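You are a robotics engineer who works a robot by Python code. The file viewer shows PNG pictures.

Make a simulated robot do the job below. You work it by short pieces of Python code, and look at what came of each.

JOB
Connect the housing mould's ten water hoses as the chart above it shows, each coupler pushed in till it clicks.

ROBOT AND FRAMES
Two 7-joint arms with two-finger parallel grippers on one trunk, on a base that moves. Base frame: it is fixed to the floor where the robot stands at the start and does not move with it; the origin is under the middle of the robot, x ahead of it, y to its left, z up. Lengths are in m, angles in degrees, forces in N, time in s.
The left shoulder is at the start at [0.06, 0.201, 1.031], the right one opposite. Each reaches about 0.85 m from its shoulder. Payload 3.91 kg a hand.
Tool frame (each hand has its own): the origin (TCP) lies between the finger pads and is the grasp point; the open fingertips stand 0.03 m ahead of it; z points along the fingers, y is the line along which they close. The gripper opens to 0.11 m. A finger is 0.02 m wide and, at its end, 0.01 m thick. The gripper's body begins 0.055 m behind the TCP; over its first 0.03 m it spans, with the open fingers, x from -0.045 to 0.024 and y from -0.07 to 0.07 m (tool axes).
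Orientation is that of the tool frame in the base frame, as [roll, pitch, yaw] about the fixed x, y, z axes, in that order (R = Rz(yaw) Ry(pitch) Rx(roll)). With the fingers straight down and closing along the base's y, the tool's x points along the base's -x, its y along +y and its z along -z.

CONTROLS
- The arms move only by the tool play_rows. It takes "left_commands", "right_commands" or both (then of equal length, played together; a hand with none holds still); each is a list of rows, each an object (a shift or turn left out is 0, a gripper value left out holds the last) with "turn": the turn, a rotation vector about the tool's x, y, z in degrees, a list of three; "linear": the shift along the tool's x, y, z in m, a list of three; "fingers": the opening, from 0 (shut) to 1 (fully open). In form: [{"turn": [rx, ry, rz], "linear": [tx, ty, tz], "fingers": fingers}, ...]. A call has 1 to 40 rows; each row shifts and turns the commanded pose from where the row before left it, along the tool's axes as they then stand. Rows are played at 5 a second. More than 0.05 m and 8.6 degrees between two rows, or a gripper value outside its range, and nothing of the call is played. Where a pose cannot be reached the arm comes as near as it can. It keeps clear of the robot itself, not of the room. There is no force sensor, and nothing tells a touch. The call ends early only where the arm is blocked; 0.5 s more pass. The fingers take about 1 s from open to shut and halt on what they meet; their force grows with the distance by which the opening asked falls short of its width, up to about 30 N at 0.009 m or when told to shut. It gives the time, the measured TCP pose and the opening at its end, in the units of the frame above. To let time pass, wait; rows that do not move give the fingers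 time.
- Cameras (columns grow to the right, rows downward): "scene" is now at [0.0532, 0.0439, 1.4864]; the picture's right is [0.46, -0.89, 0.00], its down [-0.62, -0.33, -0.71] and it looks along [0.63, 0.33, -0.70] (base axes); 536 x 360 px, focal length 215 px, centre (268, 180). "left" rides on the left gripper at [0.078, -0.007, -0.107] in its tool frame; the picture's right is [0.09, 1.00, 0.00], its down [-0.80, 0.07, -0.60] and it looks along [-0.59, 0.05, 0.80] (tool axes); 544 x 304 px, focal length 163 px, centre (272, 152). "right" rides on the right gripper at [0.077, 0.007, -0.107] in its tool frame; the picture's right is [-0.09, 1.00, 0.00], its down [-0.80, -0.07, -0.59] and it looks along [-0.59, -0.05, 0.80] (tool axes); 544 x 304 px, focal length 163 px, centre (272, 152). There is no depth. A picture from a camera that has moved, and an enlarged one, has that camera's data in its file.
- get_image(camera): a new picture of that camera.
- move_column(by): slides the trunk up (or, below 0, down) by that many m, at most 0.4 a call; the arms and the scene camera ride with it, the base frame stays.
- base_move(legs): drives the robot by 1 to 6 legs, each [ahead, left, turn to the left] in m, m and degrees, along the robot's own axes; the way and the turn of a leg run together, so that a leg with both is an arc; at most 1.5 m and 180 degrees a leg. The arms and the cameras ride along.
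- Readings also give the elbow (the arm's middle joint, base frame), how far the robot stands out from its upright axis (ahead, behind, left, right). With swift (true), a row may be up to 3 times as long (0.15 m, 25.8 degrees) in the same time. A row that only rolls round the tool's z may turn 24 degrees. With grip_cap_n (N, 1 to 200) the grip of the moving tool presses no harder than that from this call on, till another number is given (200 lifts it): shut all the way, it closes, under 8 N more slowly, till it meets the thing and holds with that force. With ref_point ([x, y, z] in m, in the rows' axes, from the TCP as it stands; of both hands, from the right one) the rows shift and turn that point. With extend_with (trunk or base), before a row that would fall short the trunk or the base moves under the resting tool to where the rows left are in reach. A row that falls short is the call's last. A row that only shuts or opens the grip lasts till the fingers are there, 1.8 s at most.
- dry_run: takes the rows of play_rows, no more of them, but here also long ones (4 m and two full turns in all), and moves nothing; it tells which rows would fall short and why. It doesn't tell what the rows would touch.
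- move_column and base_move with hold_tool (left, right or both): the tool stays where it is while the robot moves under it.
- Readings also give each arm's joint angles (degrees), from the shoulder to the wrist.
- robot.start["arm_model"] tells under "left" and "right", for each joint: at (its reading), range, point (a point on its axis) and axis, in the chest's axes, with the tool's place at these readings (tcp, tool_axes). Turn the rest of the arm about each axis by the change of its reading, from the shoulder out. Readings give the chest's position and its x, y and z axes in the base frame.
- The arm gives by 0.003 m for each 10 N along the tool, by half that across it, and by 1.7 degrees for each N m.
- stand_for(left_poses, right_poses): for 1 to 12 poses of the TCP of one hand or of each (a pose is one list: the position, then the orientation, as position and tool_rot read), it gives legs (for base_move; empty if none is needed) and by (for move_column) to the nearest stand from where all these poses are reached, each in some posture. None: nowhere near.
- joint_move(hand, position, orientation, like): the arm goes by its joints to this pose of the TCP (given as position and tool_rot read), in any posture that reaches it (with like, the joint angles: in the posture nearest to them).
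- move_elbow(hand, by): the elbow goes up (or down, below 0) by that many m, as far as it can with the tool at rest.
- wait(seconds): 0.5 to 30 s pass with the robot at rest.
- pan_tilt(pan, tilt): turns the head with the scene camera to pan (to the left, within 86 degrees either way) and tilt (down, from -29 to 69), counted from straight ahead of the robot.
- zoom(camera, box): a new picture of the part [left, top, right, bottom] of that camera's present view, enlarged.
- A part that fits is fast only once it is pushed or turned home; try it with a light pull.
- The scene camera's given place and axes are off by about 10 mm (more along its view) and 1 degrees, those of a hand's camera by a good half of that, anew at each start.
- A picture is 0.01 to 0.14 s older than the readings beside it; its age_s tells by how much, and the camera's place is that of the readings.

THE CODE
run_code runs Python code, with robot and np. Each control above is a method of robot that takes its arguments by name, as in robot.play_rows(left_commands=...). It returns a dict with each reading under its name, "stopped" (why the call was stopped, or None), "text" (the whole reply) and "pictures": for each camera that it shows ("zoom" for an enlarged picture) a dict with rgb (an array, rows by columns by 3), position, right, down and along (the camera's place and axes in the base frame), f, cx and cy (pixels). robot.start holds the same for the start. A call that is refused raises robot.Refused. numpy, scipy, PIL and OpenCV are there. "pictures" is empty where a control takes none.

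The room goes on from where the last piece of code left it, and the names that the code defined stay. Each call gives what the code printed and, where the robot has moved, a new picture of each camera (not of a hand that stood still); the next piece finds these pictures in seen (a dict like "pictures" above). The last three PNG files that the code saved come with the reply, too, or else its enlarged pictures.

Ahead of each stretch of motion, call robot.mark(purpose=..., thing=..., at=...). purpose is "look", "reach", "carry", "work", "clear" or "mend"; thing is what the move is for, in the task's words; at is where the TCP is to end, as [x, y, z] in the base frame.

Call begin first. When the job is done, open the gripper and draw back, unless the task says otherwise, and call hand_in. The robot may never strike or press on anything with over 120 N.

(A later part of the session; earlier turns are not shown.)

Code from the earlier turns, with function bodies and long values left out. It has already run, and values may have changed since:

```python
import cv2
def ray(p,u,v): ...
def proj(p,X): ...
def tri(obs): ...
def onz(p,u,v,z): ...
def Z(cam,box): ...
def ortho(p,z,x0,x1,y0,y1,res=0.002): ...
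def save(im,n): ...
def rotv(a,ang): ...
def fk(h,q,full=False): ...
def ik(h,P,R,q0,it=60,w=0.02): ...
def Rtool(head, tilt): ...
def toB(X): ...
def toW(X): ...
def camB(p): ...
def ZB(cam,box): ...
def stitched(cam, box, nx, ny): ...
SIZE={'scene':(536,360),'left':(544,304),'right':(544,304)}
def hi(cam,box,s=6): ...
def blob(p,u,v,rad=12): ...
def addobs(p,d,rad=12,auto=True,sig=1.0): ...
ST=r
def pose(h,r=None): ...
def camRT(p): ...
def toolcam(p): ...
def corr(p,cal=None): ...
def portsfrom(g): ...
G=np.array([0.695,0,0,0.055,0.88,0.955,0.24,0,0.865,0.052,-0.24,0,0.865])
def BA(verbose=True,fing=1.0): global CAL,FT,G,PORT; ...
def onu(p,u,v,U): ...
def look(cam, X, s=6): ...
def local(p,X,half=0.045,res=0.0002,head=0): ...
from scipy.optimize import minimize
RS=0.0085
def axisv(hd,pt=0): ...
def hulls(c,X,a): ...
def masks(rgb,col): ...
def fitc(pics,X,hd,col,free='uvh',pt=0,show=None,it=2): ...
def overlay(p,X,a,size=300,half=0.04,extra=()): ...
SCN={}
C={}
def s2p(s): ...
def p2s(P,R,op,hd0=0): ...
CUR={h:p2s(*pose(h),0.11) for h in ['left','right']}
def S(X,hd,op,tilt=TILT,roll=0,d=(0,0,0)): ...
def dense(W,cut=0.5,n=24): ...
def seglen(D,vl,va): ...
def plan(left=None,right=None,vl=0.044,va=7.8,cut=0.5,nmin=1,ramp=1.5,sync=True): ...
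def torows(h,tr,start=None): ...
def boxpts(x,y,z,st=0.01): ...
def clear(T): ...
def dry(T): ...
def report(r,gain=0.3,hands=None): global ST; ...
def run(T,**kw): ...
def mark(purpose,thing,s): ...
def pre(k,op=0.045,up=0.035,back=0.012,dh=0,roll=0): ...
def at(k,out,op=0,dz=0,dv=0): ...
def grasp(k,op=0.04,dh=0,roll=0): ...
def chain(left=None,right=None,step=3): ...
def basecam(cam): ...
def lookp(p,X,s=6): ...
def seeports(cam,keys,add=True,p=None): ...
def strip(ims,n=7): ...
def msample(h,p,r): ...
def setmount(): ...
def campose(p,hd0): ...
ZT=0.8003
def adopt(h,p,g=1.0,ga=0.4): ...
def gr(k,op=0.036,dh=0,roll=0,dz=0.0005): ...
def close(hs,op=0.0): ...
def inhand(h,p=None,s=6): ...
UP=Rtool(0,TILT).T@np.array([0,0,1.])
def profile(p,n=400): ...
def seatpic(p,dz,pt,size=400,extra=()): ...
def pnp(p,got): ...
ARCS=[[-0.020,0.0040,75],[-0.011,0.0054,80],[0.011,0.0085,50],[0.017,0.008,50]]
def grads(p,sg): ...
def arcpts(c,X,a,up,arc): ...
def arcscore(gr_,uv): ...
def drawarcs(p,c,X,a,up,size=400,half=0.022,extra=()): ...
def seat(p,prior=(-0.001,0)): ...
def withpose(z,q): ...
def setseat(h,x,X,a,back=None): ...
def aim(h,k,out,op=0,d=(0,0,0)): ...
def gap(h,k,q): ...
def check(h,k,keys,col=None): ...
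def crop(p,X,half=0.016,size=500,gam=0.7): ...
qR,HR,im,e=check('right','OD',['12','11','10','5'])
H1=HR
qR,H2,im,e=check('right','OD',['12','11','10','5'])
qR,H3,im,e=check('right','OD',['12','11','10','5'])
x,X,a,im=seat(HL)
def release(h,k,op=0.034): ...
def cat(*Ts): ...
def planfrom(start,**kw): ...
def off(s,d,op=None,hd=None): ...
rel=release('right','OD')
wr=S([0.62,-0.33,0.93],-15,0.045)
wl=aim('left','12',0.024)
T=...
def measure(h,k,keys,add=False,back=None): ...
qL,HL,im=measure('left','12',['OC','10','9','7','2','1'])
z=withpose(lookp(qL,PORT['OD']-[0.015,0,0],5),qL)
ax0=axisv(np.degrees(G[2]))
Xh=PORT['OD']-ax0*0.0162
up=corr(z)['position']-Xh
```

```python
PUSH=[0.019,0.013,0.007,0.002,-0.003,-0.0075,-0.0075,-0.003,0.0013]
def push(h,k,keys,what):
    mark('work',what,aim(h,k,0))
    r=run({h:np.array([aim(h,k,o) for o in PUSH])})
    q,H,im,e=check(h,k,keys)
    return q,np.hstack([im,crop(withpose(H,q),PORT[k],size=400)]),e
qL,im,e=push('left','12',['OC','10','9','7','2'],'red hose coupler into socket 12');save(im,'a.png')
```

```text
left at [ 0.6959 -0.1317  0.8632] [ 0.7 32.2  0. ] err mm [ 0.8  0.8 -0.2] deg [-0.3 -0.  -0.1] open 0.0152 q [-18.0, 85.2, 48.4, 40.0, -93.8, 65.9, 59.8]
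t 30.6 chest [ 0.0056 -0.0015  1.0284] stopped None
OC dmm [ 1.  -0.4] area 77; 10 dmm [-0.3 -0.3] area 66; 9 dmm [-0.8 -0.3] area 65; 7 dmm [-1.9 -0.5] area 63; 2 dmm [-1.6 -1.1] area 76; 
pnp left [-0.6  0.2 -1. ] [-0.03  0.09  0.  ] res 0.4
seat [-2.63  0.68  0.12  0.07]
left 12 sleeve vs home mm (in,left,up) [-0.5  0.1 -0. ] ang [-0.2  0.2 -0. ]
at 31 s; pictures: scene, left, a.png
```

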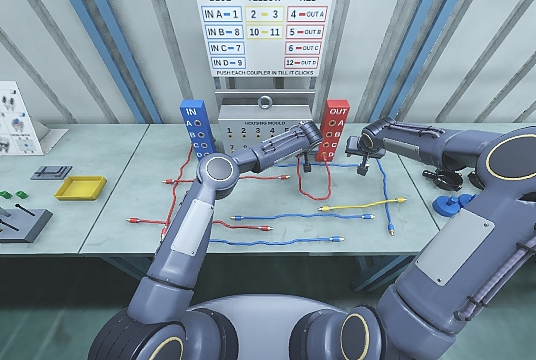

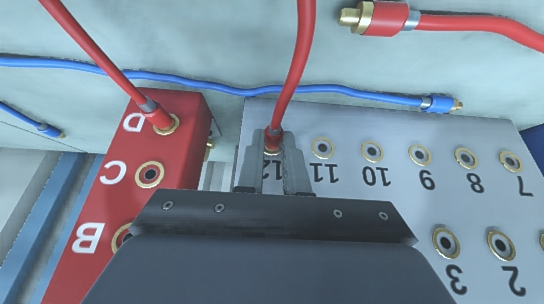

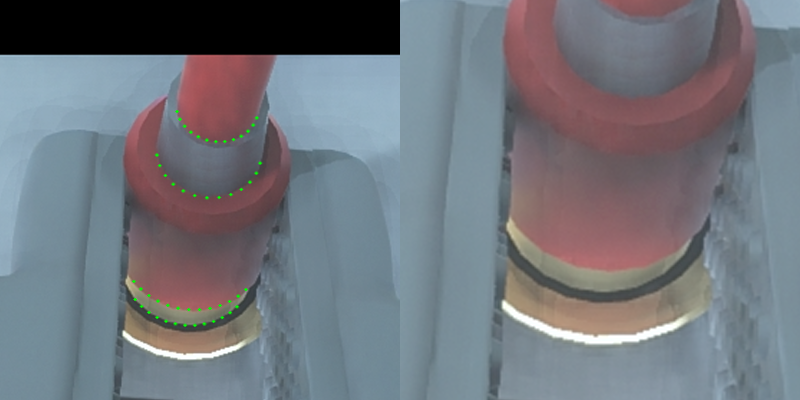

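```python
def sidefit(cam,k,keys,q=None,arcs=(0,1,2),half=0.035):
    if q is None:
        p=basecam(cam);g,ii=seeports(cam,keys,add=False,p=p);q=pnp(p,g)
    z=withpose(lookp(q,PORT[k]-[0.02,0,0],6),q);c=corr(z);gs=grads(z,1.2)
    yaw=np.degrees(G[2]);up=c['position']-PORT[k];best=[]
    for o in np.arange(-0.003,0.008,0.0002):
        for pt in np.arange(-2,5,0.7):
          for dy in (-1.5,0,1.5):
            a=axisv(yaw+dy,pt);X=PORT[k]-a*(0.017+o)
            best.append((sum(arcscore(gs,arcpts(c,X,a,up,ARCS[i])) for i in arcs),o,pt,dy))
    s,o,pt,dy=max(best);a=axisv(yaw+dy,pt);X=PORT[k]-a*(0.017+o);print(k,'out mm',round(o*1000,1),'pitch',round(pt,1),dy,'score',round(s,1))
    im=drawarcs(z,c,X,a,up,400,half);cv2.putText(im,'%s %.1f'%(k,o*1000),(4,20),0,0.7,(0,255,0),2);return q,im
q,i1=sidefit('right','12',['OC','OB'],arcs=(0,1));q,i2=sidefit('right','OD',[],q);q,i3=sidefit('left','OD',[],qL)
save(np.hstack([i1,i2,i3]),'a.png')
```

```text
OC dmm [-1.3  1.7] area 77; OB dmm [-1.3  1.6] area 84; 
pnp right [ 0.7 -1.2 -0.4] [ 0.08  0.07 -0.04] res 0.2
12 out mm 1.8 pitch -0.6 1.5 score 5.6
OD out mm 0.0 pitch 0.8 1.5 score 10.0
OD out mm -0.4 pitch 1.5 1.5 score 8.9
at 31 s; pictures: a.png
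```

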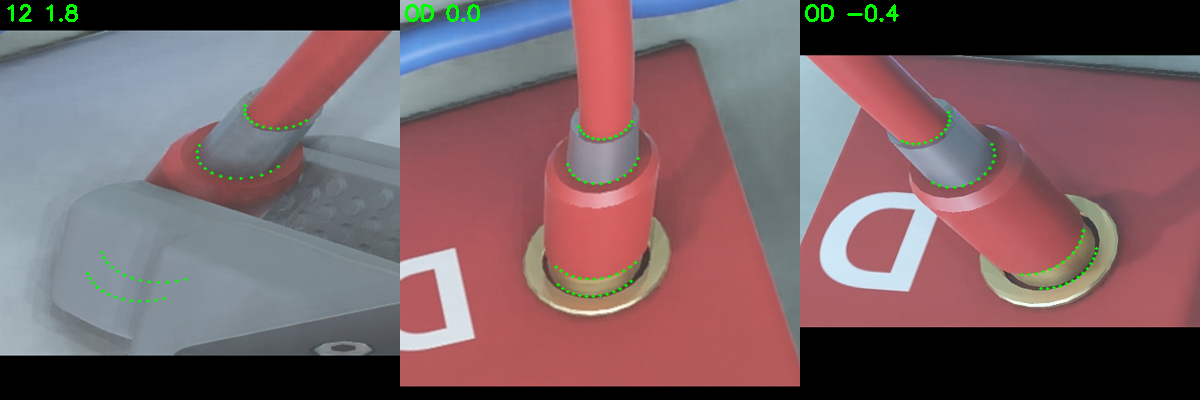

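```python
r=run({'left':np.array([aim('left','12',0.0035)])})
q,H,im,e=check('left','12',['OC','10','9','7','2']);save(np.hstack([im,crop(withpose(H,q),PORT['12'],size=400)]),'a.png')
```

```text
left at [ 0.6937 -0.1317  0.8632] [ 0.7 32.2  0. ] err mm [ 2.9  1.1 -0.3] deg [-0.2  0.4 -0.1] open 0.0152 q [-17.7, 84.9, 48.2, 40.9, -94.1, 65.5, 60.5]
t 31.0 chest [ 0.006  -0.0016  1.0284] stopped None
OC dmm [-0.7 -0.2] area 77; 10 dmm [-0.9 -0.1] area 67; 9 dmm [-1.3 -0.1] area 65; 7 dmm [-2.  -0.2] area 64; 2 dmm [-1.7 -0.4] area 76; 
pnp left [ 0.3  0.2 -0.2] [-0.    0.12 -0.03] res 0.3
seat [-2.67  0.94  0.11 -0.04]
left 12 sleeve vs home mm (in,left,up) [-0.6  0.2 -0.2] ang [-0.3  0.6 -0.1]
at 31 s; pictures: scene, a.png
```

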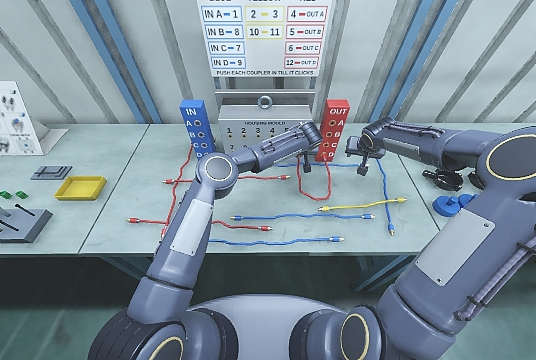

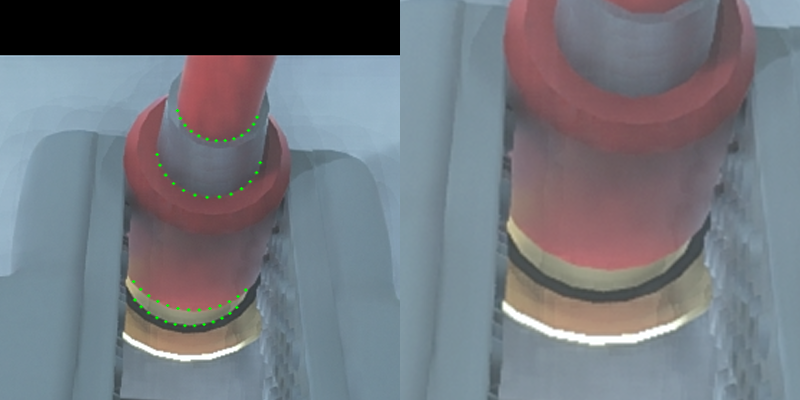

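```python
def refit(k,new=False):
    col,X,hd=C[k];X=np.array([X[0],X[1],ZT+RS])
    if new:SCN[k]=look('scene',X)
    X2,h2,_=fitc([SCN[k]],X,hd,col);C[k]=(col,X2,h2);print(k,X2,round(h2,1));return overlay(SCN[k],X2,axisv(h2),200)
for k in ['r2L','r2R']:refit(k)
C['r2L']=(C['r2L'][0],C['r2L'][1],93.0)
def release(h,k,op=0.034,o=0.0):
    s=aim(h,k,o);s2=s.copy();s2[6]=op
    return np.array([s,s2])
rel=release('left','12',o=0.0005)
pl_,pr_=pre('r2L',op=0.04),pre('r2R',op=0.04)
T=planfrom({'left':rel[-1]},left=[off(rel[-1],[-0.035,0,0.055]),S([0.60,0.08,0.96],30,0.04),off(pl_,[-0.01,-0.06,0.07],hd=80),pl_],
   right=[off(CUR['right'],[-0.005,0,0.02]),S([0.59,-0.26,0.98],-45,0.04),off(pr_,[-0.01,-0.005,0.11],hd=-82),pr_])
T=cat({'left':rel},T);dry(T)
mark('clear','red hose coupler in socket 12',T['left'][4]);run({'left':rel})
mark('reach','red hose for 6 - OUT C',pl_)
r=run({h:t[2:] for h,t in T.items()})
```

```text
r2L [0.5955 0.3857 0.8088] 96.1
r2R [ 0.6204 -0.0701  0.8088] -88.3
rows 18 clear {'l-mould': (0.018, 0), 'l-IN': (0.04, 17), 'l-OUT': (0.021, 1), 'r-mould': (0.022, 17), 'hands': (0.034, 13)}
every row is in reach
left at [ 0.6967 -0.1317  0.8632] [ 0.7 32.2  0. ] err mm [-0.7  1.8 -2.3] deg [ 0.1 -0.2 -0.2] open 0.0342 q [-18.1, 85.4, 48.2, 39.4, -93.5, 66.0, 59.8]
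t 32.6 chest [ 0.0046 -0.001   1.0282] stopped None
right at [ 0.62   -0.0581  0.8438] [-88.3  32.    0. ] err mm [ 0.6  1.4 -1.6] deg [-0.2 -0.1  0.1] open 0.0405 q [-23.5, 78.8, 2.7, 39.3, -49.0, 89.7, 126.0]
left at [0.5962 0.3738 0.8438] [93. 32.  0.] err mm [-0.4 -0.7 -1.7] deg [ 0.1 -0.1  0.1] open 0.0399 q [23.9, 60.6, 38.0, 67.5, -85.7, 86.3, 122.7]
t 37.0 chest [0.0035 0.0014 1.0302] stopped None
at 37 s; pictures: scene, right, left
```

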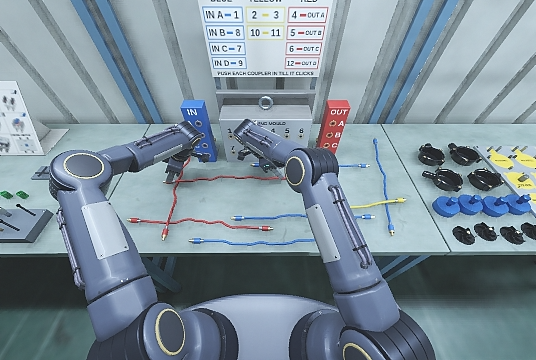

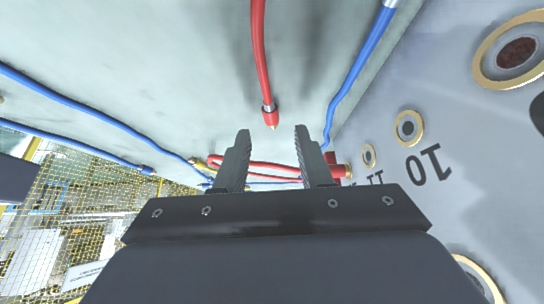

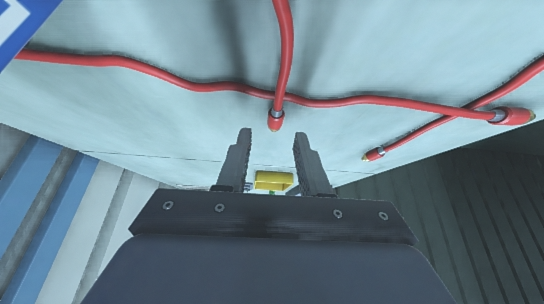

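```python
ZUP=np.array([0,0,1.])
def locate(h,k,ports=(),w=0.55,rng=4,p=None,zc=None):
    p=p or basecam(h)
    if ports: g,ii=seeports(h,ports,add=False,p=p);p=pnp(p,g)
    col,X0,hd0=C[k];z=withpose(lookp(p,X0,5),p);c=corr(z);gs=grads(z,1.2)
    a0=axisv(hd0);n0=np.cross(ZUP,a0)
    def XA(x):return X0+(a0*x[0]+n0*x[1])/1000,axisv(hd0+x[2],x[3])
    def sc(x):
        X,a=XA(x);return -sum(arcscore(gs,arcpts(c,X,a,c['position']-X,arc)) for arc in ARCS)+0.002*x[3]**2
    gr_=sorted((sc([da,dl,dh,pt]),da,dl,dh,pt) for da in np.arange(-2*rng,2*rng+.1,0.8) for dl in np.arange(-rng,rng+.1,1.0) for dh in (-4,0,4) for pt in(-8,-4,0,4))
    best=None
    for g in gr_[:3]:
        x0=np.array(g[1:],float);s=minimize(sc,x0,method='Nelder-Mead',options=dict(initial_simplex=np.vstack([x0,x0+np.diag([.5,.5,2,2])]),xatol=0.02,fatol=1e-3))
        if best is None or s.fun<best.fun:best=s
    x=best.x;X,a=XA(x);im=drawarcs(z,c,X,a,c['position']-X,400,0.03)
    los=X-c['position'];los/=np.linalg.norm(los);X=X-los*w*x[0]/1000/(los@a0)
    print(k,'along,side,head,pitch',x.round(1),'score',round(-best.fun,1),'->',X)
    C[k]=(col,X,hd0+x[2]);PITCH[k]=x[3];adopt(h,p);return p,im
PITCH={}
pL,i1=locate('left','r2L');pR,i2=locate('right','r2R',['10','11'])
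z=lookp(pR,PORT['12']-[0.02,0,0],6)
save(np.hstack([i1,i2,crop(z,PORT['12']-[0.02,0,0],0.04,400)]),'a.png')
```

```text
r2L along,side,head,pitch [ 2.5  4.9  0.3 -2.2] score 12.1 -> [0.5907 0.3866 0.8097]
left adopt [-2.3  0.8 -2.9] [-0.03 -0.14 -0.03]
10 dmm [0.4 1.3] area 61; 11 dmm [0.3 1.4] area 43; 
pnp right [-0.2 -1.2  0.2] [ 0.05 -0.01 -0.04] res 0.2
r2R along,side,head,pitch [ 1.7 -1.2  1.9  0.3] score 11.4 -> [ 0.6193 -0.0709  0.8094]
right adopt [ 0.1  0.6 -0.2] [-0.08  0.11 -0.05]
at 37 s; pictures: a.png
```

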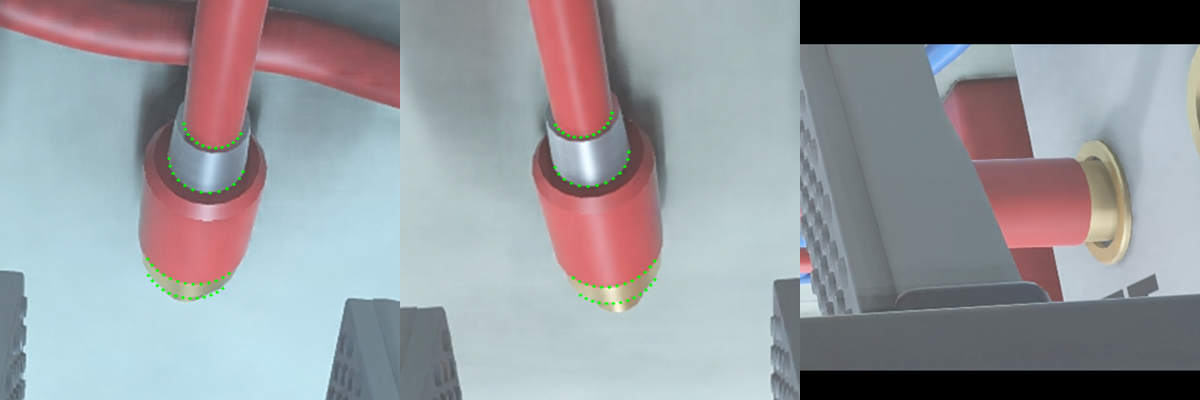

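```python
def take(d,what,dz=-0.001,**kw):
    g={h:gr(k,dz=dz,**kw.get(h,{})) for h,k in d.items()}
    mark('reach',what,next(iter(g.values())))
    T=plan(**{h:[s] for h,s in g.items()},nmin=3)
    T=cat(T,{h:np.array([off(s,0,op=0)]) for h,s in g.items()})
    r=run(T);ims=[]
    for h in d:
        x,X,a,im=seat(inhand(h));print(h,'seat',x.round(2));setseat(h,x,X,a);ims.append(im)
    save(np.hstack(ims),'seat.png');return r
r=take({'left':'r2L','right':'r2R'},'red hose for 6 - OUT C')
wl=S([0.645,-0.035,0.955],0.65,0);wr=aim('right','OC',0.024)
T=plan(left=[off(CUR['left'],[-0.005,-0.03,0.08],hd=88),S([0.56,0.15,0.97],35,0),wl],right=[off(CUR['right'],[-0.012,-0.005,0.09],hd=-82),S([0.615,-0.21,0.96],-20,0),wr])
dry(T)
```

```text
right at [ 0.6193 -0.0709  0.8084] [-86.4  32.    0. ] err mm [0.4 1.5 0.7] deg [-0.   0.2 -0.1] open 0.0153 q [-21.8, 79.5, 1.7, 43.6, -50.0, 84.1, 126.6]
left at [0.5907 0.3866 0.8087] [93.3 32.   0. ] err mm [ 0.9 -0.5  1.2] deg [ 0.3 -0.3  0.3] open 0.015 q [25.4, 63.0, 36.1, 67.4, -86.6, 83.2, 123.7]
t 38.7 chest [0.0032 0.0017 1.0302] stopped None
left seat [ 0.8  -2.77  0.15  0.24]
right seat [-0.06  0.23  0.    0.3 ]
rows 16 clear {'l-IN': (0.048, 0), 'r-mould': (0.025, 0), 'r-OUT': (0.042, 15)}
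every row is in reach
at 39 s; pictures: scene, right, left, seat.png
```

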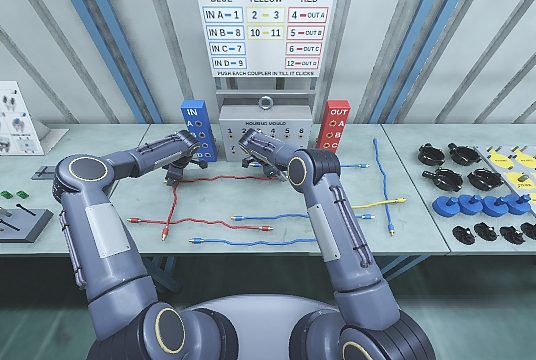

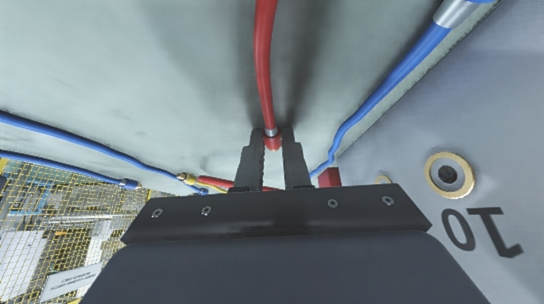

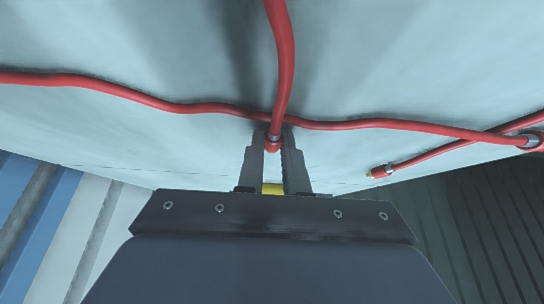

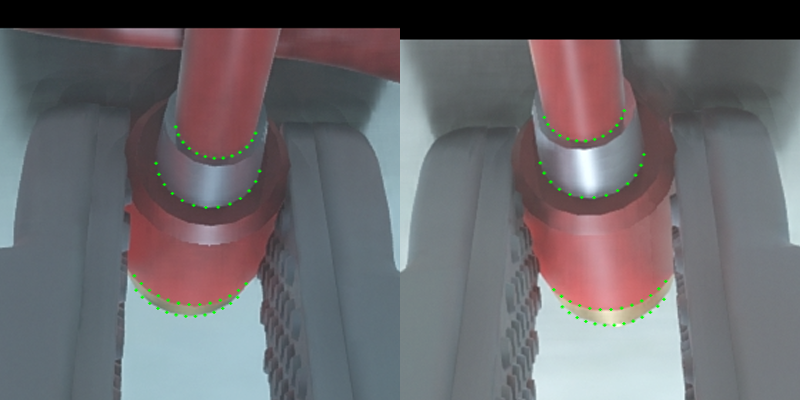

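```python
def span(T):
    f=lambda s:s[:3]-axisv(s[3])*0.02
    return np.round([np.linalg.norm(f(a)-f(b)) for a,b in zip(T['left'],T['right'])],3)
print(span(T))
mark('carry','red hose coupler to OUT C',wr);r=run(T)
def visible(h,cands,p=None):
    # sockets in the picture and not behind the hand
    p=p or basecam(h);c=corr(p);out=[]
    for k in cands:
        if (PORT[k]-c['position'])@c['along']<0.03:continue
        u,v=proj(c,PORT[k]);sz=0.012*c['f']/((PORT[k]-c['position'])@c['along'])
        if not(sz<u<544-sz and sz<v<304-sz):continue
        uu=u if h=='left' else 544-u
        if v+sz>186+0.04*(uu-150) and 150-(v+sz-186)*0.95-sz<uu<392+(v+sz-196)*0.95+sz:continue
        if v>120-sz and 232-sz<u<318+sz:continue
        out.append(k)
    return out
DONE=['12','OD']
def free(): return [k for k in PORT if k not in DONE]
print(visible('right',free()))
qR,HR,im=measure('right','OC',visible('right',free()));save(im,'a.png')
```

```text
[0.415 0.404 0.392 0.382 0.375 0.368 0.363 0.356 0.347 0.335 0.32  0.3   0.275 0.248 0.224 0.215]
left at [ 0.645 -0.035  0.955] [ 0.6 32.   0. ] err mm [ 4.1 -1.4  3.2] deg [-0.2 -0.1  0.1] open 0.0151 q [-3.6, 65.3, 54.4, 69.1, -91.5, 72.2, 65.7]
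right at [ 0.673  -0.2415  0.9003] [ 0.7 31.8  0. ] err mm [ 0.8  0.9 -0. ] deg [-0.1  0.3  0.1] open 0.0153 q [13.9, 44.2, 19.4, 81.0, -57.4, 33.4, 32.9]
t 43.0 chest [ 0.0042 -0.0007  1.032 ] stopped None
['9', '4', '10', '5', '11']
9 dmm [-0.2 -0.1] area 71; 4 dmm [-0.4  0.2] area 82; 10 dmm [-0.3 -0. ] area 70; 5 dmm [-0.5  0.2] area 80; 11 dmm [-0.5  0.1] area 69; 
pnp right [ 0.7 -0.3  0.1] [-0.05 -0.02  0.  ] res 0.4
seat [-0.13  0.55 -0.01 -0.11]
right adopt [ 0.8  1.  -0.1] [ 0.02  0.29 -0.  ]
right OC sleeve vs home mm (in,left,up) [-23.3   1.   -0.2] ang [ 0.   0.1 -0. ]
at 43 s; pictures: scene, right, left, a.png
```

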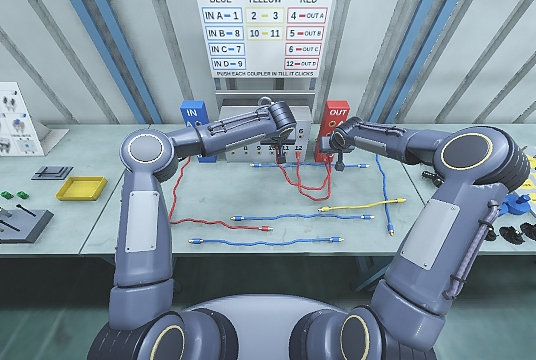

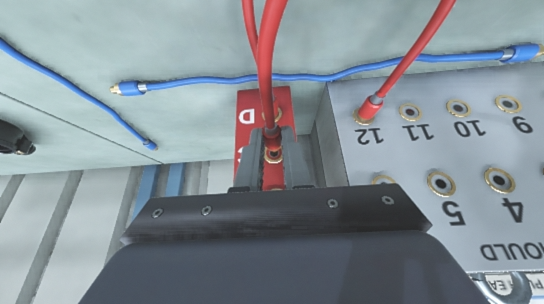

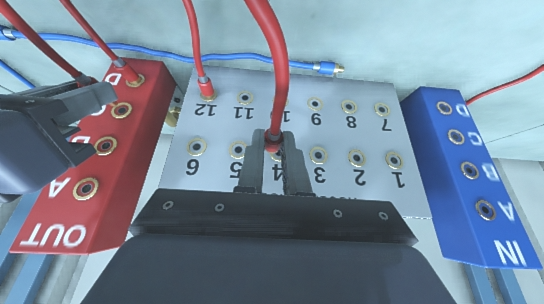

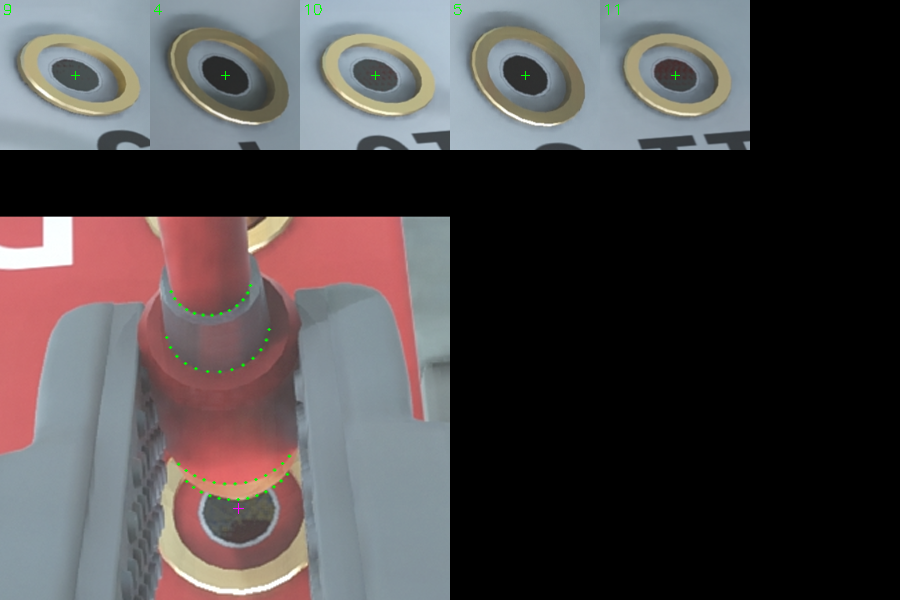

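```python
PUSH=[0.019,0.013,0.007,0.002,-0.003,-0.0075,-0.0075,-0.002,0.0028]
qR,im,e=push('right','OC',['9','4','10','5','11'],'red hose coupler into OUT C');save(im,'a.png')
qL,HL,im=measure('left','6',['6','9','8','7','3','2','1','IB','OA']);save(im,'b.png')
```

```text
right at [ 0.6942 -0.2413  0.9004] [ 0.7 31.4  0. ] err mm [ 3.8 -0.7 -0.6] deg [-0.   0.1  0.2] open 0.0153 q [14.6, 48.0, 22.2, 73.9, -56.1, 37.3, 28.9]
t 45.1 chest [ 0.0054 -0.001   1.0302] stopped None
9 dmm [-4.5  1.2] area 67; 4 dmm [-4.5  0.3] area 80; 10 dmm [-3.6  1.2] area 66; 5 dmm [0.  0.6] area 78; 11 dmm [0.1 1. ] area 65; 
pnp right [-1.8 -0.9 -0.4] [-0.05  0.54  0.06] res 7.5
seat [-0.19  1.96  0.02  0.1 ]
right OC sleeve vs home mm (in,left,up) [ 2.3 -1.8 -1.4] ang [ 0.6 -0.3  0.4]
6 dmm [ 1.2 -0.3] area 72; 9 dmm [ 1.1 -0.1] area 60; 8 dmm [ 1.  -0.1] area 61; 7 dmm [ 0.9 -0.1] area 59; 3 dmm [ 1.1 -0.2] area 69; 2 dmm [ 1.  -0.2] area 68; 1 dmm [ 0.9 -0.2] area 67; IB dmm [ 0.7 -0. ] area 65; OA dmm [ 1.8 -0. ] area 64; 
pnp left [-1.  -0.  -0.4] [-0.04 -0.03  0.01] res 0.6
seat [ 0.85 -2.73  0.17  0.18]
left adopt [ 2.3 -1.9  2.7] [-0.16  0.04  0.12]
left 6 sleeve vs home mm (in,left,up) [-47.2  95.4  12.4] ang [-0.2  0.   0.1]
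at 48 s; pictures: scene, right, a.png, b.png
```

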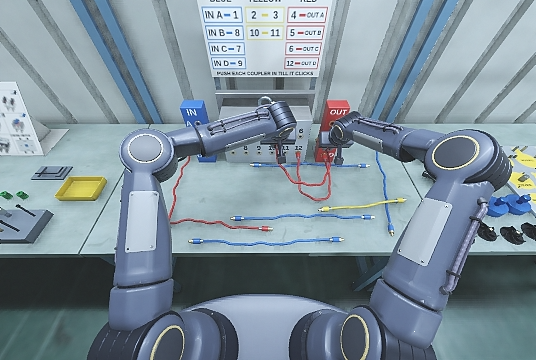

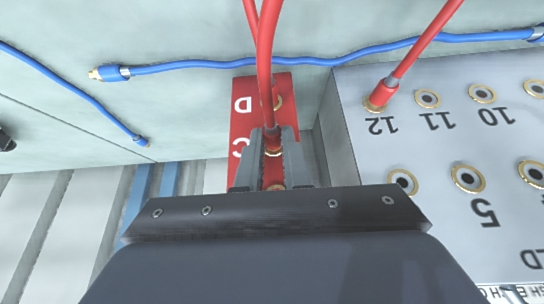

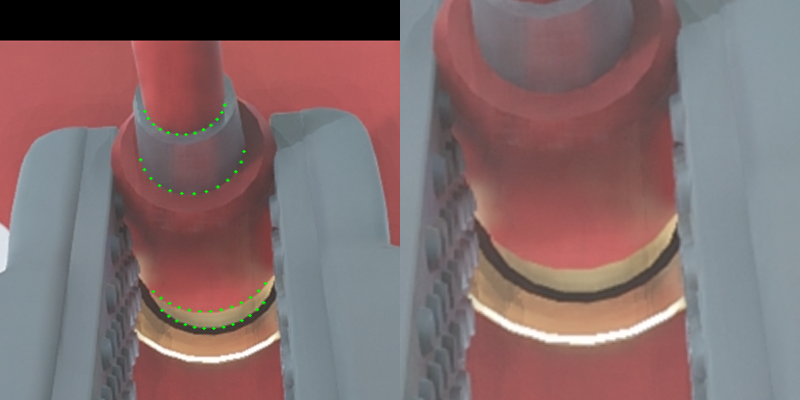

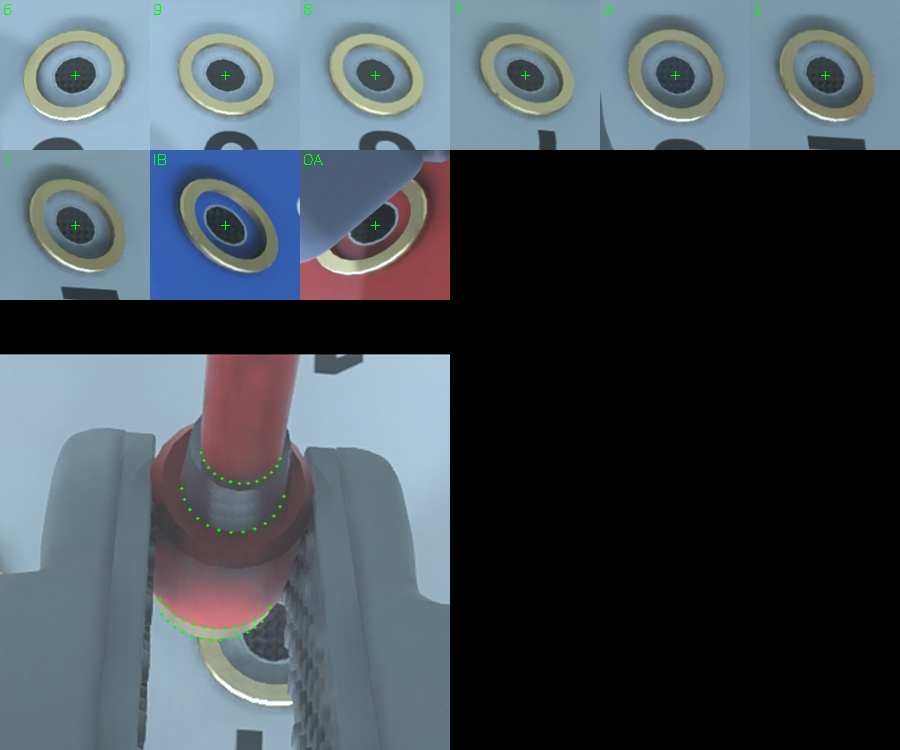

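```python
def lookp(p,X,s=6):
    cam=p['cam'];u,v=proj(corr(p),X);W,H=SIZE[cam];bw,bh=W/s,H/s
    a=min(max(u-bw/2,0),W-bw);b=min(max(v-bh/2,0),H-bh)
    q=ZB(cam,[a,b,a+bw,b+bh]);q['cam']=cam;return withpose(q,p)
q,H,im,e=check('right','OC',['9','4','10','5','11'])
assert e[0]>-0.0013
DONE.append('OC')
rel=release('right','OC',o=-0.0003)
wr=S([0.60,-0.33,0.98],-20,0.045);wl=aim('left','6',0.024)
mark('clear','red hose coupler in OUT C',wr)
run({'right':rel})
T=plan(left=[off(CUR['left'],[0,-0.005,0]),off(wl,[-0.01,0.03,0.005]),wl],right=[off(CUR['right'],[-0.03,0,0.045]),off(wr,[0.015,0.02,-0.01],hd=-10),wr])
dry(T)
mark('carry','red hose coupler to socket 6',wl)
r=run(T)
qL,HL,im=measure('left','6',visible('left',free()));save(im,'a.png')
```

```text
9 dmm [-0.3  0.8] area 68; 4 dmm [-0.2  0.6] area 82; 10 dmm [-0.1  0.9] area 67; 5 dmm [0.  0.6] area 79; 11 dmm [0.1 1. ] area 66; 
pnp right [-0.5 -0.6 -0.4] [0.05 0.01 0.  ] res 0.6
seat [-0.18  1.96  0.02  0.09]
right OC sleeve vs home mm (in,left,up) [ 1.6  0.2 -0.9] ang [ 0.2 -0.2  0.2]
right at [ 0.6973 -0.2412  0.9004] [ 0.7 31.4  0. ] err mm [-0.7  0.1 -0.9] deg [ 0.1 -0.2  0.3] open 0.034 q [14.7, 48.3, 22.5, 73.4, -55.7, 38.0, 28.2]
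t 49.2 chest [0.0036 0.0006 1.0302] stopped None
rows 6 clear {'l-mould': (0.047, 5), 'l-OUT': (0.049, 5), 'r-mould': (0.025, 0), 'r-OUT': (0.025, 0), 'hands': (0.049, 5)}
every row is in reach
left at [ 0.6716 -0.1321  0.9452] [ 0.7 34.7  0. ] err mm [0.8 2.7 0.3] deg [-0.   0.1  0. ] open 0.015 q [-18.0, 76.2, 51.1, 48.8, -94.3, 71.8, 63.6]
right at [ 0.6  -0.33  0.98] [-20.  32.   0.] err mm [-0.6 -0.9  0.5] deg [ 0.2 -0.1  0.3] open 0.0441 q [16.3, 25.8, 16.1, 90.9, -53.8, 40.7, 45.6]
t 51.6 chest [ 0.0032 -0.0003  1.0286] stopped None
1 dmm [-2.5 -1. ] area 65; 7 dmm [-2.4 -0.2] area 58; 2 dmm [-1.7 -0.9] area 66; 8 dmm [-1.7 -0.2] area 59; 3 dmm [-1.  -0.9] area 67; 9 dmm [-1.1 -0.2] area 59; 4 dmm [-0.4 -0.9] area 68; 10 dmm [-0.5 -0.3] area 61; 11 dmm [-0.  -0.4] area 62; ID dmm [-3.8  0.1] area 56; OB dmm [ 1.  -1.1] area 73; 
pnp left [-1.   0.9 -1.3] [ 0.    0.19 -0.04] res 0.4
seat [ 0.82 -2.74  0.16  0.09]
left adopt [ 0.2  1.6 -0.1] [-0.07  0.14 -0.08]
left 6 sleeve vs home mm (in,left,up) [-23.8   1.6  -0.1] ang [-0.1  2.9 -0.1]
at 52 s; pictures: scene, right, left, a.png
```

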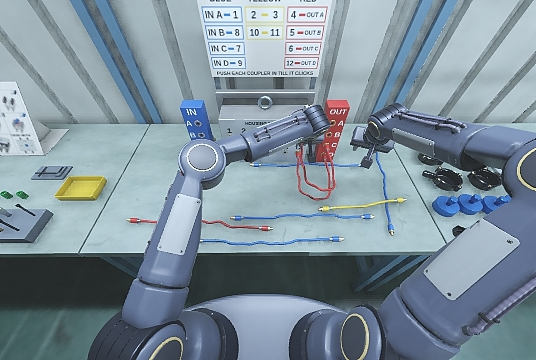

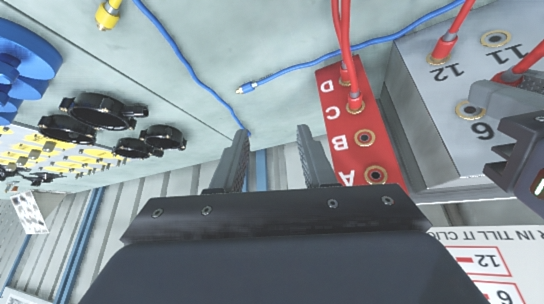

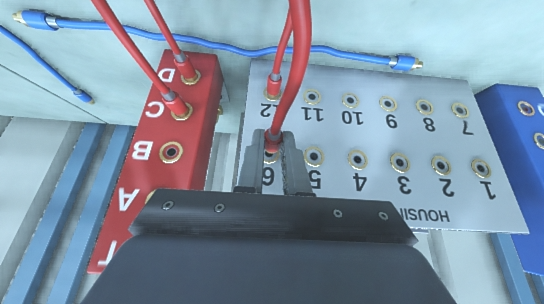

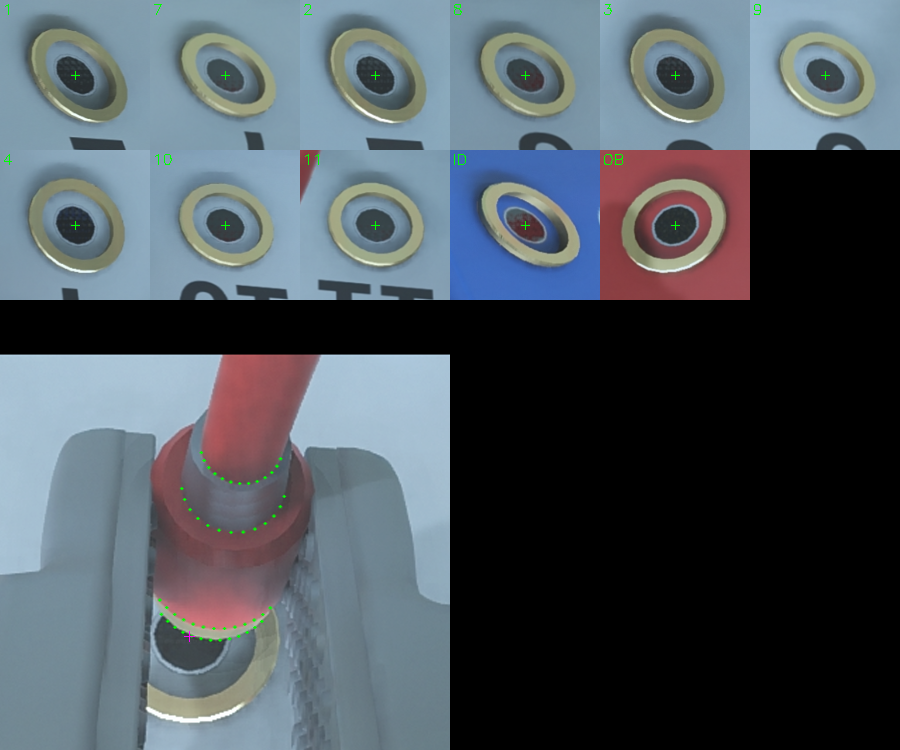

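```python
qL,im,e=push('left','6',['OB','11','10','4','2'],'red hose coupler into socket 6');save(im,'a.png')
```

```text
left at [ 0.6928 -0.1318  0.9452] [ 0.7 34.7  0. ] err mm [4.6 0.4 0.7] deg [0.2 0.4 0. ] open 0.015 q [-20.4, 79.0, 50.3, 39.7, -93.1, 70.7, 58.1]
t 53.9 chest [ 0.0052 -0.0009  1.0297] stopped None
OB dmm [ 0.4 -0.3] area 74; 11 dmm [0.2 0.3] area 61; 10 dmm [-0.1  0.4] area 59; 4 dmm [-0.1  0.2] area 67; 2 dmm [-1.1  0.3] area 65; 
pnp left [-0.5  0.  -0.5] [-0.02  0.1  -0.12] res 0.6
seat [ 0.84 -2.79  0.14  0.14]
left 6 sleeve vs home mm (in,left,up) [ 1.2  0.1 -0.4] ang [ 0.2  3.1 -0. ]
at 54 s; pictures: scene, left, a.png
```

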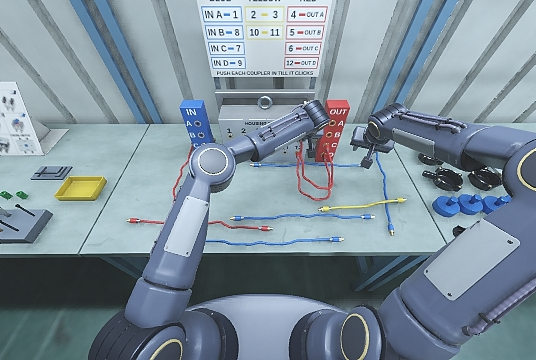

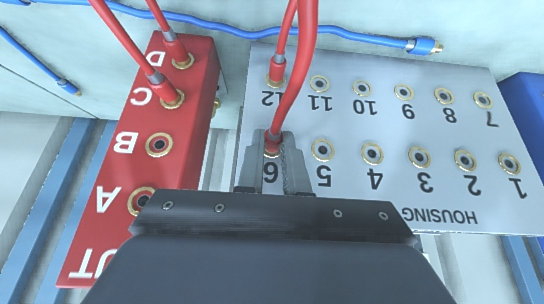

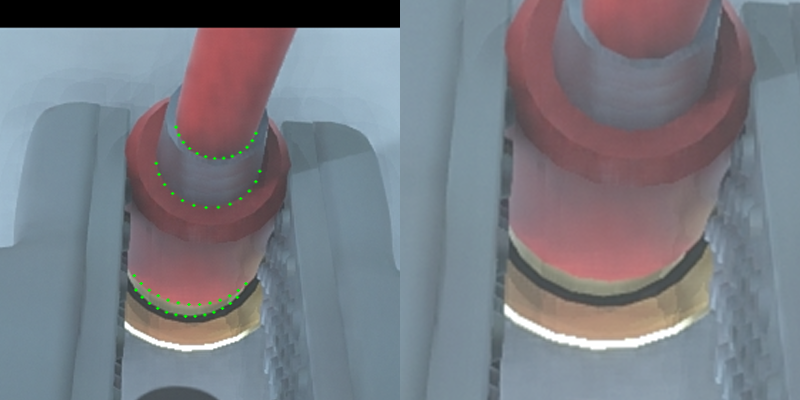

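```python
DONE.append('6')
ims=[refit('yL',True),refit('yR',True),refit('r1N')]
C['r1N']=(C['r1N'][0],C['r1N'][1],C['r1N'][2]-360 if C['r1N'][2]>0 else C['r1N'][2])
save(np.hstack(ims),'a.png')
sc=ZB('scene',[215,130,425,260]);sc['cam']='scene';save(ortho(corr(sc),0.806,0.3,0.75,-0.6,0.15,0.0008),'b.png')
rel=release('left','6',o=-0.0003)
pl_,pr_=pre('r1N',op=0.04),pre('yL',op=0.036)
T=planfrom({'left':rel[-1]},left=[off(rel[-1],[-0.035,0,0.055]),S([0.55,0.10,1.02],-40,0.04),off(pl_,[0.02,-0.03,0.10],hd=-150),pl_],
   right=[off(CUR['right'],[-0.005,0,0.0]),S([0.56,-0.32,0.99],10,0.04),off(pr_,[0,-0.01,0.09],hd=85),pr_])
T=cat({'left':rel},T);dry(T)
def postures(T,ev=5):
    cz=toB(ST['chest position'])
    for h,t in T.items():
        q=np.array(ST[h+'_joint angles']);n=len(t)
        for i,s in enumerate(t):
            P,R=s2p(s);q,e=ik(h,P-cz,R,q,30)
            if i%ev==ev-1 or i==n-1:print(h,i,s[:4].round(2),q.round(0),'elb',(fk(h,q,True)[2][3]+cz).round(2),round(e*1000,1))
postures(T)
```

```text
yL [ 0.4726 -0.2178  0.8088] 96.3
yR [ 0.5115 -0.5014  0.8088] -82.8
r1N [0.376  0.3387 0.8088] 183.4
rows 28 clear {'l-mould': (0.023, 1), 'l-OUT': (0.025, 1)}
every row is in reach
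right 4 [  0.59  -0.33   0.98 -14.44] [ 19.  24.  18.  94. -52.  38.  39.] elb [ 0.19 -0.35  1.31] 0.1
right 9 [ 0.56 -0.31  0.98 11.72] [ 39.  21.  35.  98. -32.  35.  -5.] elb [ 0.16 -0.38  1.3 ] 0.0
right 14 [ 0.53 -0.29  0.97 38.47] [ 54.  25.  50.  99. -20.  42. -41.] elb [ 0.15 -0.42  1.28] 0.0
right 19 [ 0.5  -0.26  0.95 64.66] [ 58.  33.  58.  97. -21.  53. -64.] elb [ 0.16 -0.45  1.24] 0.0
right 24 [ 0.47 -0.24  0.9  88.68] [ 55.  43.  58.  95. -27.  62. -81.] elb [ 0.2  -0.47  1.2 ] 0.0
right 27 [ 0.47 -0.23  0.84 96.32] [ 52.  51.  54.  93. -33.  62. -87.] elb [ 0.23 -0.47  1.16] 0.2
left 4 [ 0.64 -0.09  1.   -6.87] [-10.  65.  55.  64. -89.  72.  59.] elb [0.37 0.2  1.18] 0.2
left 9 [  0.56   0.08   1.01 -43.08] [ 34.  50.  78.  95. -68.  62.  11.] elb [0.28 0.41 1.18] 0.1
left 14 [  0.5    0.18   0.99 -81.79] [ 54.  60.  93.  92. -54.  81. -44.] elb [0.24 0.48 1.11] 0.0
left 19 [   0.45    0.25    0.96 -120.49] [ 56.  67.  95.  83. -52. 106. -85.] elb [0.24 0.49 1.07] 0.0
left 24 [   0.4     0.32    0.91 -159.2 ] [  56.   62.   79.   84.  -55.  113. -130.] elb [0.23 0.49 1.1 ] 0.0
left 27 [   0.39    0.34    0.84 -176.61] [  57.   67.   74.   88.  -67.  113. -146.] elb [0.23 0.49 1.06] 0.0
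at 54 s; pictures: scene, a.png, b.png
```

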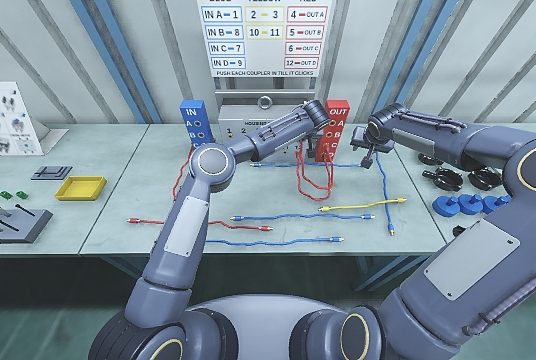

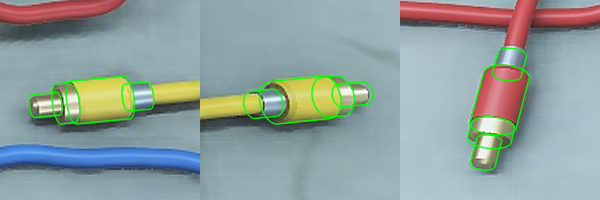

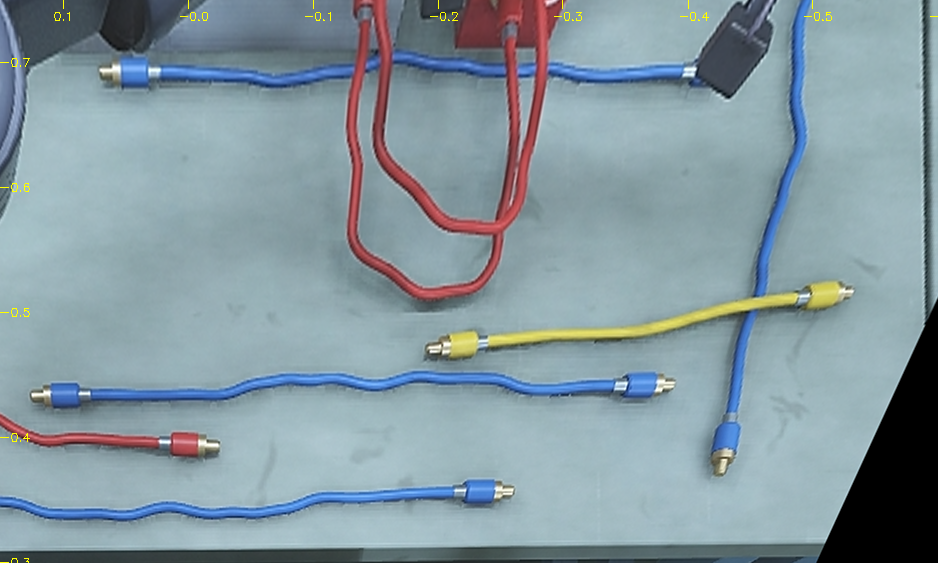

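```python
pl_,pr_=pre('r1N',op=0.04,dh=8),pre('yL',op=0.028)
T=planfrom({'left':rel[-1]},left=[off(rel[-1],[-0.035,0,0.055]),S([0.55,0.10,1.02],-40,0.04),off(pl_,[0.02,-0.03,0.10],hd=-145),pl_],
   right=[off(CUR['right'],[-0.005,0,0.0]),S([0.56,-0.32,0.99],10,0.04),off(pr_,[0,-0.01,0.09],hd=85),pr_])
r=dry(cat({'left':rel},T,{'left':np.array([gr('r1N',dh=8,dz=-0.003)])}))
assert 'every row is in reach' in r['text']
mark('clear','red hose coupler in socket 6',T['left'][3]);run({'left':rel})
mark('reach','yellow hose for 10 - 11',pr_)
r=run(T)
pR,i2=locate('right','yL');save(i2,'a.png')
```

```text
rows 28 clear {'l-table': (0.045, 27), 'l-mould': (0.023, 1), 'l-OUT': (0.025, 1)}
every row is in reach
left at [ 0.6959 -0.1318  0.9452] [ 0.7 34.7  0. ] err mm [ 0.3  0.8 -0.4] deg [ 0.1 -0.1  0. ] open 0.0341 q [-20.6, 79.3, 50.4, 38.8, -92.6, 71.0, 57.3]
t 54.8 chest [ 0.0028 -0.0003  1.028 ] stopped None
left at [0.388  0.3394 0.8438] [-168.6   32.     0. ] err mm [-2.4 -0.7  0.3] deg [0.2 0.4 0.1] open 0.0389 q [55.0, 58.2, 62.7, 87.3, -55.5, 102.3, -145.1]
right at [ 0.4739 -0.2298  0.8438] [96.3 32.   0. ] err mm [-1.5 -0.5 -0.5] deg [0.1 0.  0.4] open 0.0281 q [53.3, 52.3, 56.0, 92.5, -34.0, 62.9, -85.8]
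t 61.0 chest [ 0.0031 -0.      1.0302] stopped None
yL along,side,head,pitch [-0.5 -0.6  1.  -0.1] score 12.1 -> [ 0.4732 -0.218   0.8086]
right adopt [ 0.1 -0.9 -0.2] [0.17 0.11 0.44]
at 61 s; pictures: scene, right, left, a.png
```

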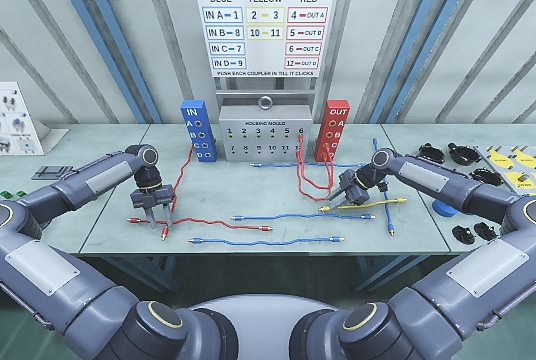

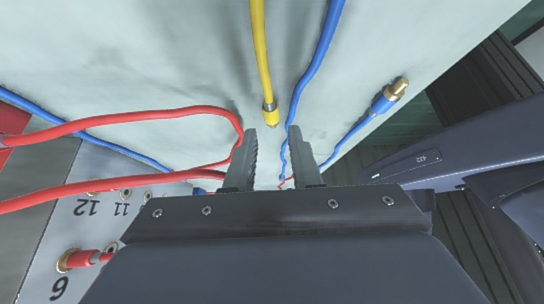

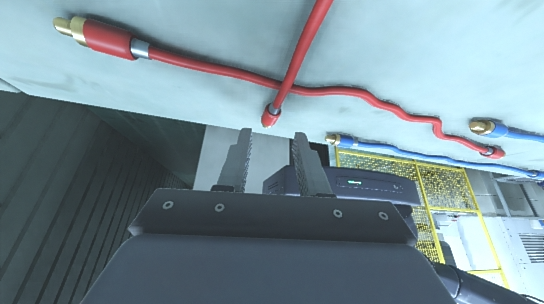

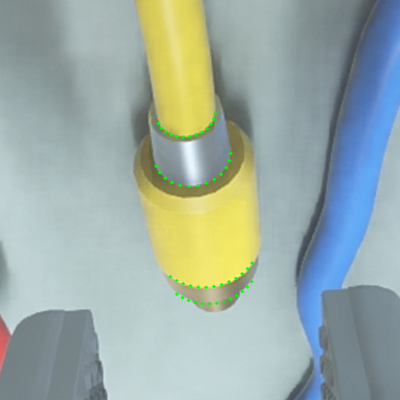

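```python
r=take({'right':'yL'},'yellow hose for 10 - 11',right=dict(op=0.027))
wr=aim('right','10',0.024)
T=plan(right=[S([0.47,-0.19,0.875],92,0),S([0.475,0.05,0.875],85,0),S([0.50,0.27,0.87],70,0),S([0.60,0.06,0.87],15,0),wr],vl=0.04)
print(T['right'][:,:4].round(3));dry(T)
```

```text
right at [ 0.4732 -0.218   0.8076] [97.3 32.   0. ] err mm [-2.4 -1.4  8.7] deg [0.2 0.2 1.2] open 0.0152 q [51.3, 55.8, 53.1, 92.2, -36.0, 60.9, -86.0]
t 62.2 chest [0.0021 0.0012 1.0302] stopped None
right seat [-5.34 -0.44  0.07 -0.54]
[[ 0.473 -0.213  0.82  96.337]
 [ 0.471 -0.197  0.851 93.758]
 [ 0.471 -0.161  0.867 91.672]
 [ 0.472 -0.122  0.873 90.154]
 [ 0.472 -0.083  0.875 88.883]
 [ 0.473 -0.044  0.875 87.675]
 [ 0.475 -0.004  0.875 86.252]
 [ 0.477  0.035  0.875 84.585]
 [ 0.479  0.074  0.874 82.663]
 [ 0.483  0.113  0.873 80.476]
 [ 0.487  0.152  0.873 78.015]
 [ 0.493  0.191  0.872 74.381]
 [ 0.506  0.215  0.871 66.967]
 [ 0.52   0.212  0.87  59.301]
 [ 0.533  0.195  0.87  51.635]
 [ 0.547  0.17   0.87  43.969]
 [ 0.562  0.141  0.87  36.302]
 [ 0.577  0.111  0.87  28.636]
 [ 0.594  0.079  0.869 20.97 ]
 [ 0.615  0.046  0.869 13.36 ]
 [ 0.64   0.014  0.868  7.149]
 [ 0.664 -0.014  0.866  2.396]
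 [ 0.672 -0.024  0.865  0.667]]
rows 23 clear {'r-mould': (0.042, 22), 'hands': (0.039, 12)}
every row is in reach
at 62 s; pictures: scene, right, seat.png
```

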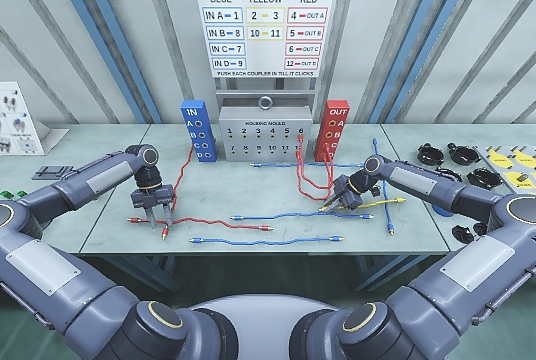

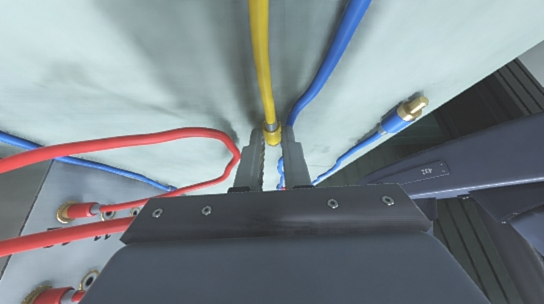

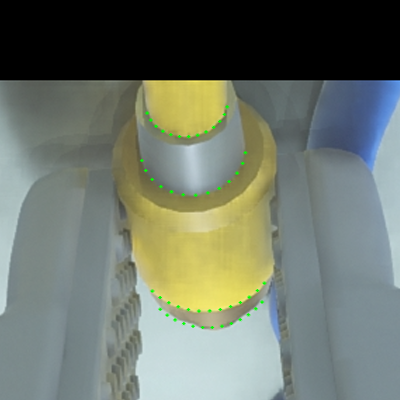

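```python
e1=S([0.50,0.175,0.8145],86,0)
T=plan(right=[S([0.474,-0.20,0.875],93,0),S([0.485,0.0,0.875],87,0),S([0.498,0.16,0.865],86,0),e1],vl=0.04)
dry(T)
mark('carry','yellow hose for 10 - 11',e1)
r=run(T)
x,X,a,im=seat(inhand('right'));print(x.round(2));save(im,'a.png')
```

```text
rows 13 clear {}
every row is in reach
right at [0.5    0.175  0.8145] [86. 32.  0.] err mm [-0.4  1.9  1.4] deg [ 0.2  0.1 -0.1] open 0.0151 q [-7.1, 70.6, 35.7, 80.1, -43.3, 34.3, -31.4]
t 65.4 chest [0.0039 0.0017 1.03  ] stopped None
[-5.35 -0.46  0.07 -0.4 ]
at 65 s; pictures: scene, right, a.png
```

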